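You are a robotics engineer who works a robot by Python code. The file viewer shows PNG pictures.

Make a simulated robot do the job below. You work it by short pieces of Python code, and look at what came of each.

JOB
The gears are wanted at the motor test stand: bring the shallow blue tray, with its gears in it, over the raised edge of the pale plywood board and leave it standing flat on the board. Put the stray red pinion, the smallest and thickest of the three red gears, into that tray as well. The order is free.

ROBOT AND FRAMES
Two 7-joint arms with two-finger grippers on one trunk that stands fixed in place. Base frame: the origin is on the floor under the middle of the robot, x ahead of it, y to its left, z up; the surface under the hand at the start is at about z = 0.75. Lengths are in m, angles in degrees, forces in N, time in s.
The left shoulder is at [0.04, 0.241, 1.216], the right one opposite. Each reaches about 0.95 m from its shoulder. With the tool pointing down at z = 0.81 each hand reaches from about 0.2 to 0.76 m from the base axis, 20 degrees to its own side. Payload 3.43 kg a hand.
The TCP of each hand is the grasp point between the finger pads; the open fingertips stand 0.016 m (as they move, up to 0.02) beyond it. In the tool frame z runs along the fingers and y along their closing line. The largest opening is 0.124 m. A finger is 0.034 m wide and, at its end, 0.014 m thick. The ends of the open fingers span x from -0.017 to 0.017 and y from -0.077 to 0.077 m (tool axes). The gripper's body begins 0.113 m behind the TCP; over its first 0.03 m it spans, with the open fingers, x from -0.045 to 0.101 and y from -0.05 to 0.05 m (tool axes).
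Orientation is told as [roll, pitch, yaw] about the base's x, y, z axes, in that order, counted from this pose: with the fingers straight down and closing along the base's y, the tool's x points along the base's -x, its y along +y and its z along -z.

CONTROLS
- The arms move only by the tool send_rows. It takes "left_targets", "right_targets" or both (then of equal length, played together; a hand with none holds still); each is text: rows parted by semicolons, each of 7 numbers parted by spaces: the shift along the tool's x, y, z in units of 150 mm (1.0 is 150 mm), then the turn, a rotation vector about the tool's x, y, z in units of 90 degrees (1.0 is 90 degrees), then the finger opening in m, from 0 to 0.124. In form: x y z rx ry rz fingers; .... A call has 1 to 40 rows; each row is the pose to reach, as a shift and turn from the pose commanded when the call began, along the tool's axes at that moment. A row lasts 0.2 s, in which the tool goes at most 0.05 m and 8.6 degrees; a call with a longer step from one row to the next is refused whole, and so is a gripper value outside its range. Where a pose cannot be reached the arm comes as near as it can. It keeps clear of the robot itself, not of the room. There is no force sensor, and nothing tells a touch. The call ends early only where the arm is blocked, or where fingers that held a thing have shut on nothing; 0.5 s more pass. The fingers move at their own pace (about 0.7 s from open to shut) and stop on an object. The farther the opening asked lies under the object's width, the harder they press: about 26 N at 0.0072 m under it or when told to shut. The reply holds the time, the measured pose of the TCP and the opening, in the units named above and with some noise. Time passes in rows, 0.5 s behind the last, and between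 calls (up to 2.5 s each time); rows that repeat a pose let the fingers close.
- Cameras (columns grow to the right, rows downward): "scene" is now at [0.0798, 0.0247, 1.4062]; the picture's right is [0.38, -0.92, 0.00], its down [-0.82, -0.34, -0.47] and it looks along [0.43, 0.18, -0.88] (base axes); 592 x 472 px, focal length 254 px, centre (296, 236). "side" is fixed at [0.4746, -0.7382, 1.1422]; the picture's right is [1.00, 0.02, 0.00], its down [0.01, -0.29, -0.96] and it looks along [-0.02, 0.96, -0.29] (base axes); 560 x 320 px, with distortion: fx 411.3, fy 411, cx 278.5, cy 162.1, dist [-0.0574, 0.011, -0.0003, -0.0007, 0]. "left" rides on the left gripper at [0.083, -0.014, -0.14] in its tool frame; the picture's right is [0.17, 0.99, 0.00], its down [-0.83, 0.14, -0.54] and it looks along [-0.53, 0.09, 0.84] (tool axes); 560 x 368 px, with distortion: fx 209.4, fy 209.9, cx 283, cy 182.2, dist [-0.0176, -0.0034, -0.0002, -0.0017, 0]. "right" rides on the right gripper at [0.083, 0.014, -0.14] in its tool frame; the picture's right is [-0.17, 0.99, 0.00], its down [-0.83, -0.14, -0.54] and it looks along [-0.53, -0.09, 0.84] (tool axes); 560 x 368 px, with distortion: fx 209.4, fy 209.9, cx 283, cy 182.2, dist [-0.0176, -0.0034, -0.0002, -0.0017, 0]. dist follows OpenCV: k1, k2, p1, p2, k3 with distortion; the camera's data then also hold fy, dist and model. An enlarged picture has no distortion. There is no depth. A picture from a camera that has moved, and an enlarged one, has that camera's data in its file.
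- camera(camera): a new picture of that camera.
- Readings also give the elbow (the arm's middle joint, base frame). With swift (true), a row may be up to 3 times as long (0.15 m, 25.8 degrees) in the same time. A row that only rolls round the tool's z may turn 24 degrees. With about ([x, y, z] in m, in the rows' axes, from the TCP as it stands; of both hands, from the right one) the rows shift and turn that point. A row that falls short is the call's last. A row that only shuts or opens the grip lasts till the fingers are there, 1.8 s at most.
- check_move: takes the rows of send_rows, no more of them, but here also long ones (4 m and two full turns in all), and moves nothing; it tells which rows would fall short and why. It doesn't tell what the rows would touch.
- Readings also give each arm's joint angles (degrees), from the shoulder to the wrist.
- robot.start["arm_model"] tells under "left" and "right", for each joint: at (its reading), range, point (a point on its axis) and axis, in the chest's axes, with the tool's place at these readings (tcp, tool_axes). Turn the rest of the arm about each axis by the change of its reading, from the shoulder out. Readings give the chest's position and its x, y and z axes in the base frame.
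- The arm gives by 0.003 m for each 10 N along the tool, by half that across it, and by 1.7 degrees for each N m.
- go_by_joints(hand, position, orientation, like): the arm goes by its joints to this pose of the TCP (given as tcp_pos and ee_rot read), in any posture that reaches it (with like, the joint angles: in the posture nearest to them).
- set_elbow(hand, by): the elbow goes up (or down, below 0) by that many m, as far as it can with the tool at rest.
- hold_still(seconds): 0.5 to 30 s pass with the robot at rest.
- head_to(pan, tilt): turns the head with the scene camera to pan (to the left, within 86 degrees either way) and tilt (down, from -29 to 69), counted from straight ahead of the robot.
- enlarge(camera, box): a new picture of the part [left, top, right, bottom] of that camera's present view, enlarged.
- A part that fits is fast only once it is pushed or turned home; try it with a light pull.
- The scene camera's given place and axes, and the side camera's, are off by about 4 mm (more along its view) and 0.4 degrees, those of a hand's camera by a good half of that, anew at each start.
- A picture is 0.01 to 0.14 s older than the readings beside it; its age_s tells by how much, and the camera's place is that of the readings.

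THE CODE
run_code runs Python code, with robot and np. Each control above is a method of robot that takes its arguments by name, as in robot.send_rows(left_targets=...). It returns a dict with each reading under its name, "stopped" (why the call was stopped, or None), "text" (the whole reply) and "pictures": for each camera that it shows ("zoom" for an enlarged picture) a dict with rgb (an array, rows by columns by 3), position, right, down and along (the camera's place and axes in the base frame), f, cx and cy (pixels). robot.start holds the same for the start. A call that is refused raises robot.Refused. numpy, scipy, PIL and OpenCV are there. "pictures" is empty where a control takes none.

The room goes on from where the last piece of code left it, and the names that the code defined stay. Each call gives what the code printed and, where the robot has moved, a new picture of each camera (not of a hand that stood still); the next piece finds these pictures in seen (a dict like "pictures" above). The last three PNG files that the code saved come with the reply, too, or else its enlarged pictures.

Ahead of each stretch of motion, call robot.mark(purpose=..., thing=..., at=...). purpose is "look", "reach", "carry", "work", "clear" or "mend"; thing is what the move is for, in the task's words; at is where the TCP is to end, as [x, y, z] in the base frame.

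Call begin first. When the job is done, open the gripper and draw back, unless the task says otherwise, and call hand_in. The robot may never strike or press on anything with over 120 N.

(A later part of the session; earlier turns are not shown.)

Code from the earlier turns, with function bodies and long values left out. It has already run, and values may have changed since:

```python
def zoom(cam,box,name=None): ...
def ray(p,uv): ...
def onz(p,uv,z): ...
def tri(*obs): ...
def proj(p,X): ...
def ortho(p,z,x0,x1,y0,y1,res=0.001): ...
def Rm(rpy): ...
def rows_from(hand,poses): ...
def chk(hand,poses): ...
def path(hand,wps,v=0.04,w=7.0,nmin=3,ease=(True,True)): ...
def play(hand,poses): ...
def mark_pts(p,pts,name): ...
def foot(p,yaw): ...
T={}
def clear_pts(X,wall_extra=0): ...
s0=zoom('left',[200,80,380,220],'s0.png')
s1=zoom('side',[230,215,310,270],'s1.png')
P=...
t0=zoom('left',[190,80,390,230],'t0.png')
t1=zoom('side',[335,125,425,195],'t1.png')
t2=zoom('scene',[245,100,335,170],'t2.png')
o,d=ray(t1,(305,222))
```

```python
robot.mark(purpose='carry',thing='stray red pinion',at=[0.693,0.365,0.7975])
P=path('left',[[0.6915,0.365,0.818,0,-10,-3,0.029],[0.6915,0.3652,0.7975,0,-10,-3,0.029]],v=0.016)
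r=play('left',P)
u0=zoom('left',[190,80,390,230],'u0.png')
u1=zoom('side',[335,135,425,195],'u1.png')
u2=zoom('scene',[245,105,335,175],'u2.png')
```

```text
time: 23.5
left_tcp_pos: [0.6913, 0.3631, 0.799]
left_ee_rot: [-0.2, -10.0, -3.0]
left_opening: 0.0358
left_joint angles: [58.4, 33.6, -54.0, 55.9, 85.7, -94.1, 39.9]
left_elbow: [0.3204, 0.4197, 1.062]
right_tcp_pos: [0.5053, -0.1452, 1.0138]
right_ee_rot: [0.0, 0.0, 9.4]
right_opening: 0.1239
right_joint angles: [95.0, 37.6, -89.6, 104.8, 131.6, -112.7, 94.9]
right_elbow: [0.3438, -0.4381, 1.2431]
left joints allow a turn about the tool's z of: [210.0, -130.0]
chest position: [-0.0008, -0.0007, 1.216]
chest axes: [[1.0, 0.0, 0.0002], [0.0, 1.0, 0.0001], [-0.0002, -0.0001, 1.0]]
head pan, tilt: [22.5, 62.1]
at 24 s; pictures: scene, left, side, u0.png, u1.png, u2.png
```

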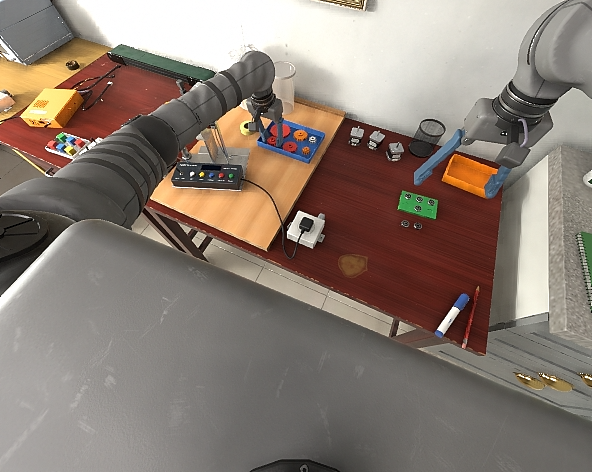

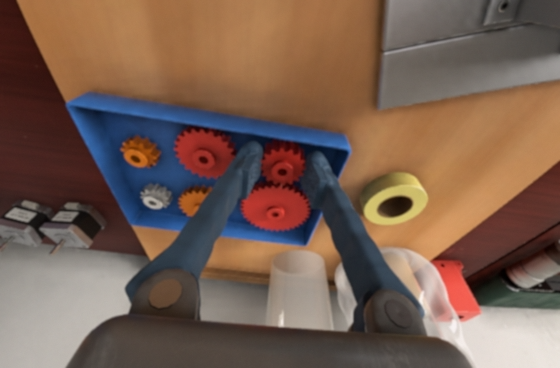

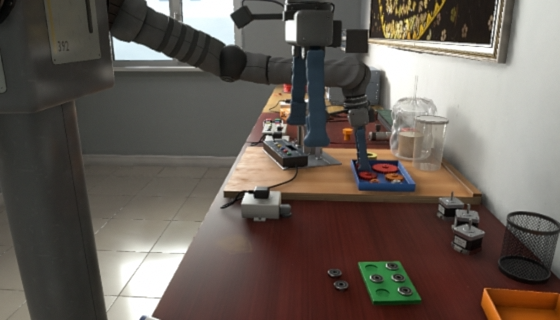

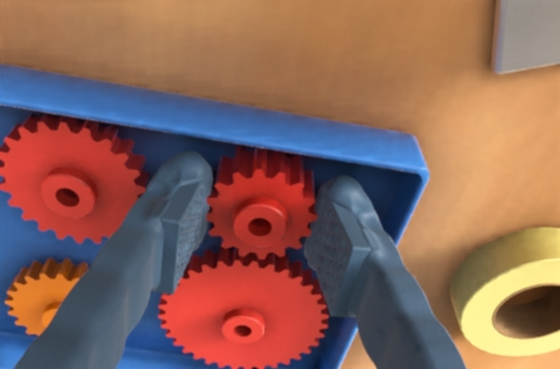

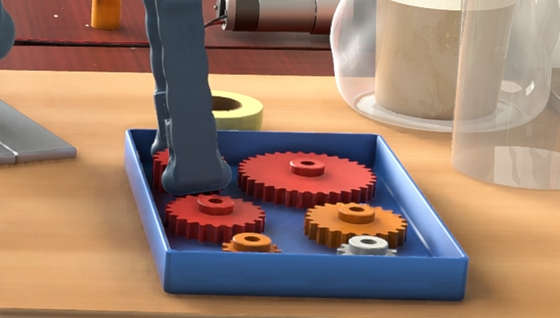

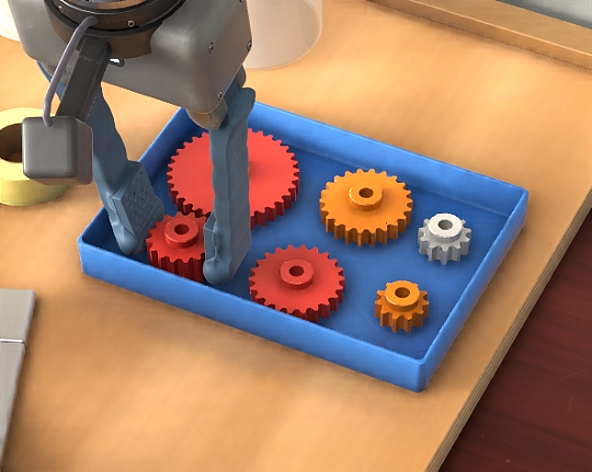

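```python
robot.mark(purpose='clear',thing='stray red pinion',at=[0.60,0.30,0.93])
r=play('left',[[0.6912,0.3648,0.7985,0,-10,-3,0.044],[0.6912,0.3648,0.7995,0,-10,-3,0.044]])
P=path('left',[[0.689,0.3645,0.84,0,-10,-3,0.045],[0.665,0.345,0.89,0,-7,-3,0.08],[0.60,0.30,0.93,0,0,-3,0.124]],v=0.035)
r=play('left',P)
v0=zoom('scene',[245,105,335,175],'v0.png')
v1=zoom('side',[345,150,425,200],'v1.png')
v2=zoom('scene',[140,80,360,270],'v2.png')
```

```text
time: 24.4
left_tcp_pos: [0.6916, 0.3639, 0.7988]
left_ee_rot: [-0.2, -10.1, -2.8]
left_opening: 0.0436
left_joint angles: [58.2, 33.9, -53.9, 56.4, 85.8, -94.3, 40.2]
left_elbow: [0.3213, 0.4242, 1.063]
right_tcp_pos: [0.5054, -0.1452, 1.0137]
right_ee_rot: [0.0, 0.0, 9.4]
right_opening: 0.1239
right_joint angles: [95.0, 37.6, -89.6, 104.8, 131.6, -112.7, 94.9]
right_elbow: [0.3438, -0.4381, 1.2431]
left joints allow a turn about the tool's z of: [210.0, -130.0]
chest position: [-0.0006, -0.0006, 1.216]
chest axes: [[1.0, 0.0, 0.0], [0.0, 1.0, 0.0], [0.0, 0.0, 1.0]]
head pan, tilt: [22.5, 62.1]
time: 26.5
left_tcp_pos: [0.5995, 0.2994, 0.9292]
left_ee_rot: [0.1, -0.1, -2.8]
left_opening: 0.1237
left_joint angles: [67.9, 41.9, -61.3, 83.4, 116.2, -126.1, 77.3]
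left_elbow: [0.3156, 0.4673, 1.1226]
right_tcp_pos: [0.5054, -0.1452, 1.0137]
right_ee_rot: [0.0, 0.0, 9.3]
right_opening: 0.1239
right_joint angles: [95.0, 37.6, -89.6, 104.8, 131.6, -112.7, 94.9]
right_elbow: [0.3438, -0.4381, 1.2431]
left joints allow a turn about the tool's z of: [260.0, -100.0]
chest position: [-0.0006, -0.0006, 1.216]
chest axes: [[1.0, 0.0, 0.0], [0.0, 1.0, 0.0], [0.0, 0.0, 1.0]]
head pan, tilt: [22.5, 62.1]
at 26 s; pictures: scene, left, side, v0.png, v1.png, v2.png
```

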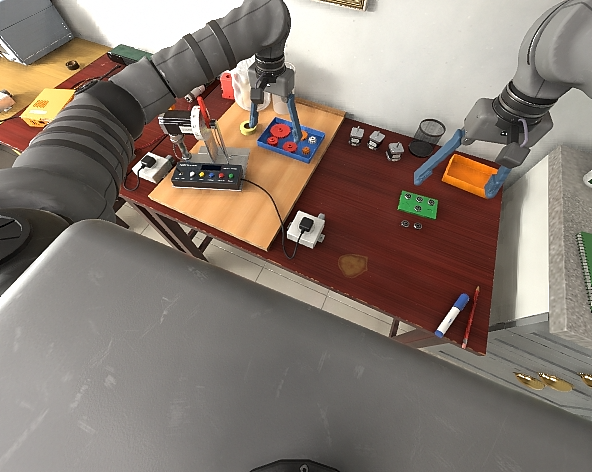

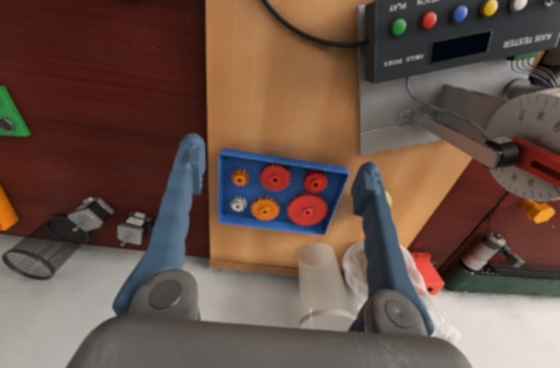

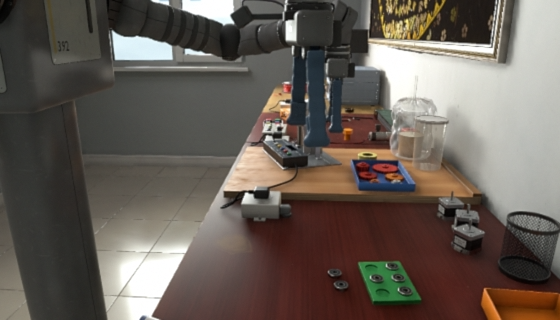

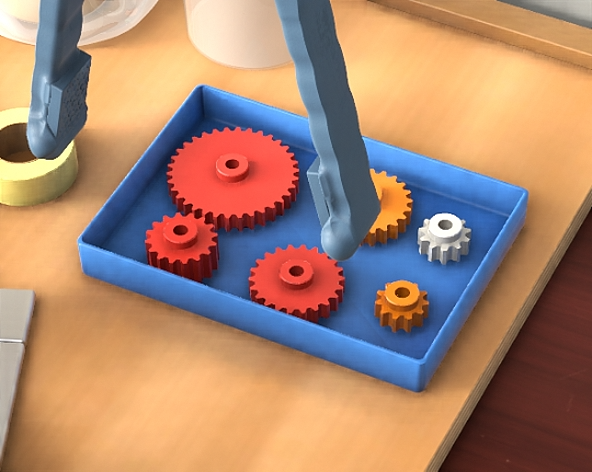

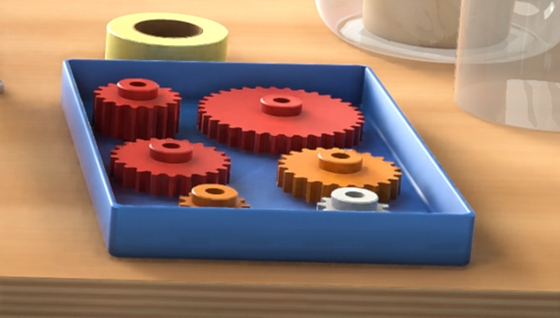

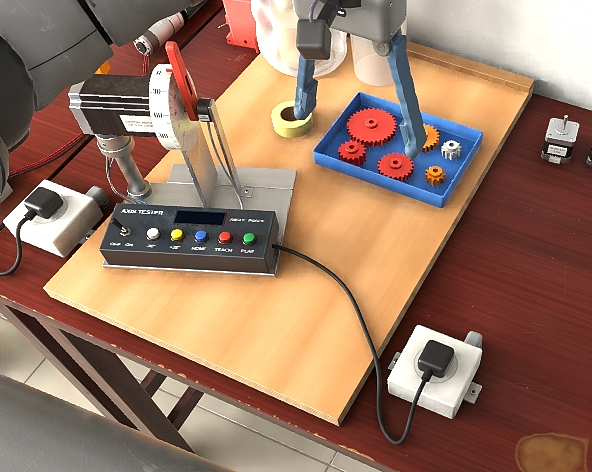

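Request:
hand_in()

```text
Handed in.
```

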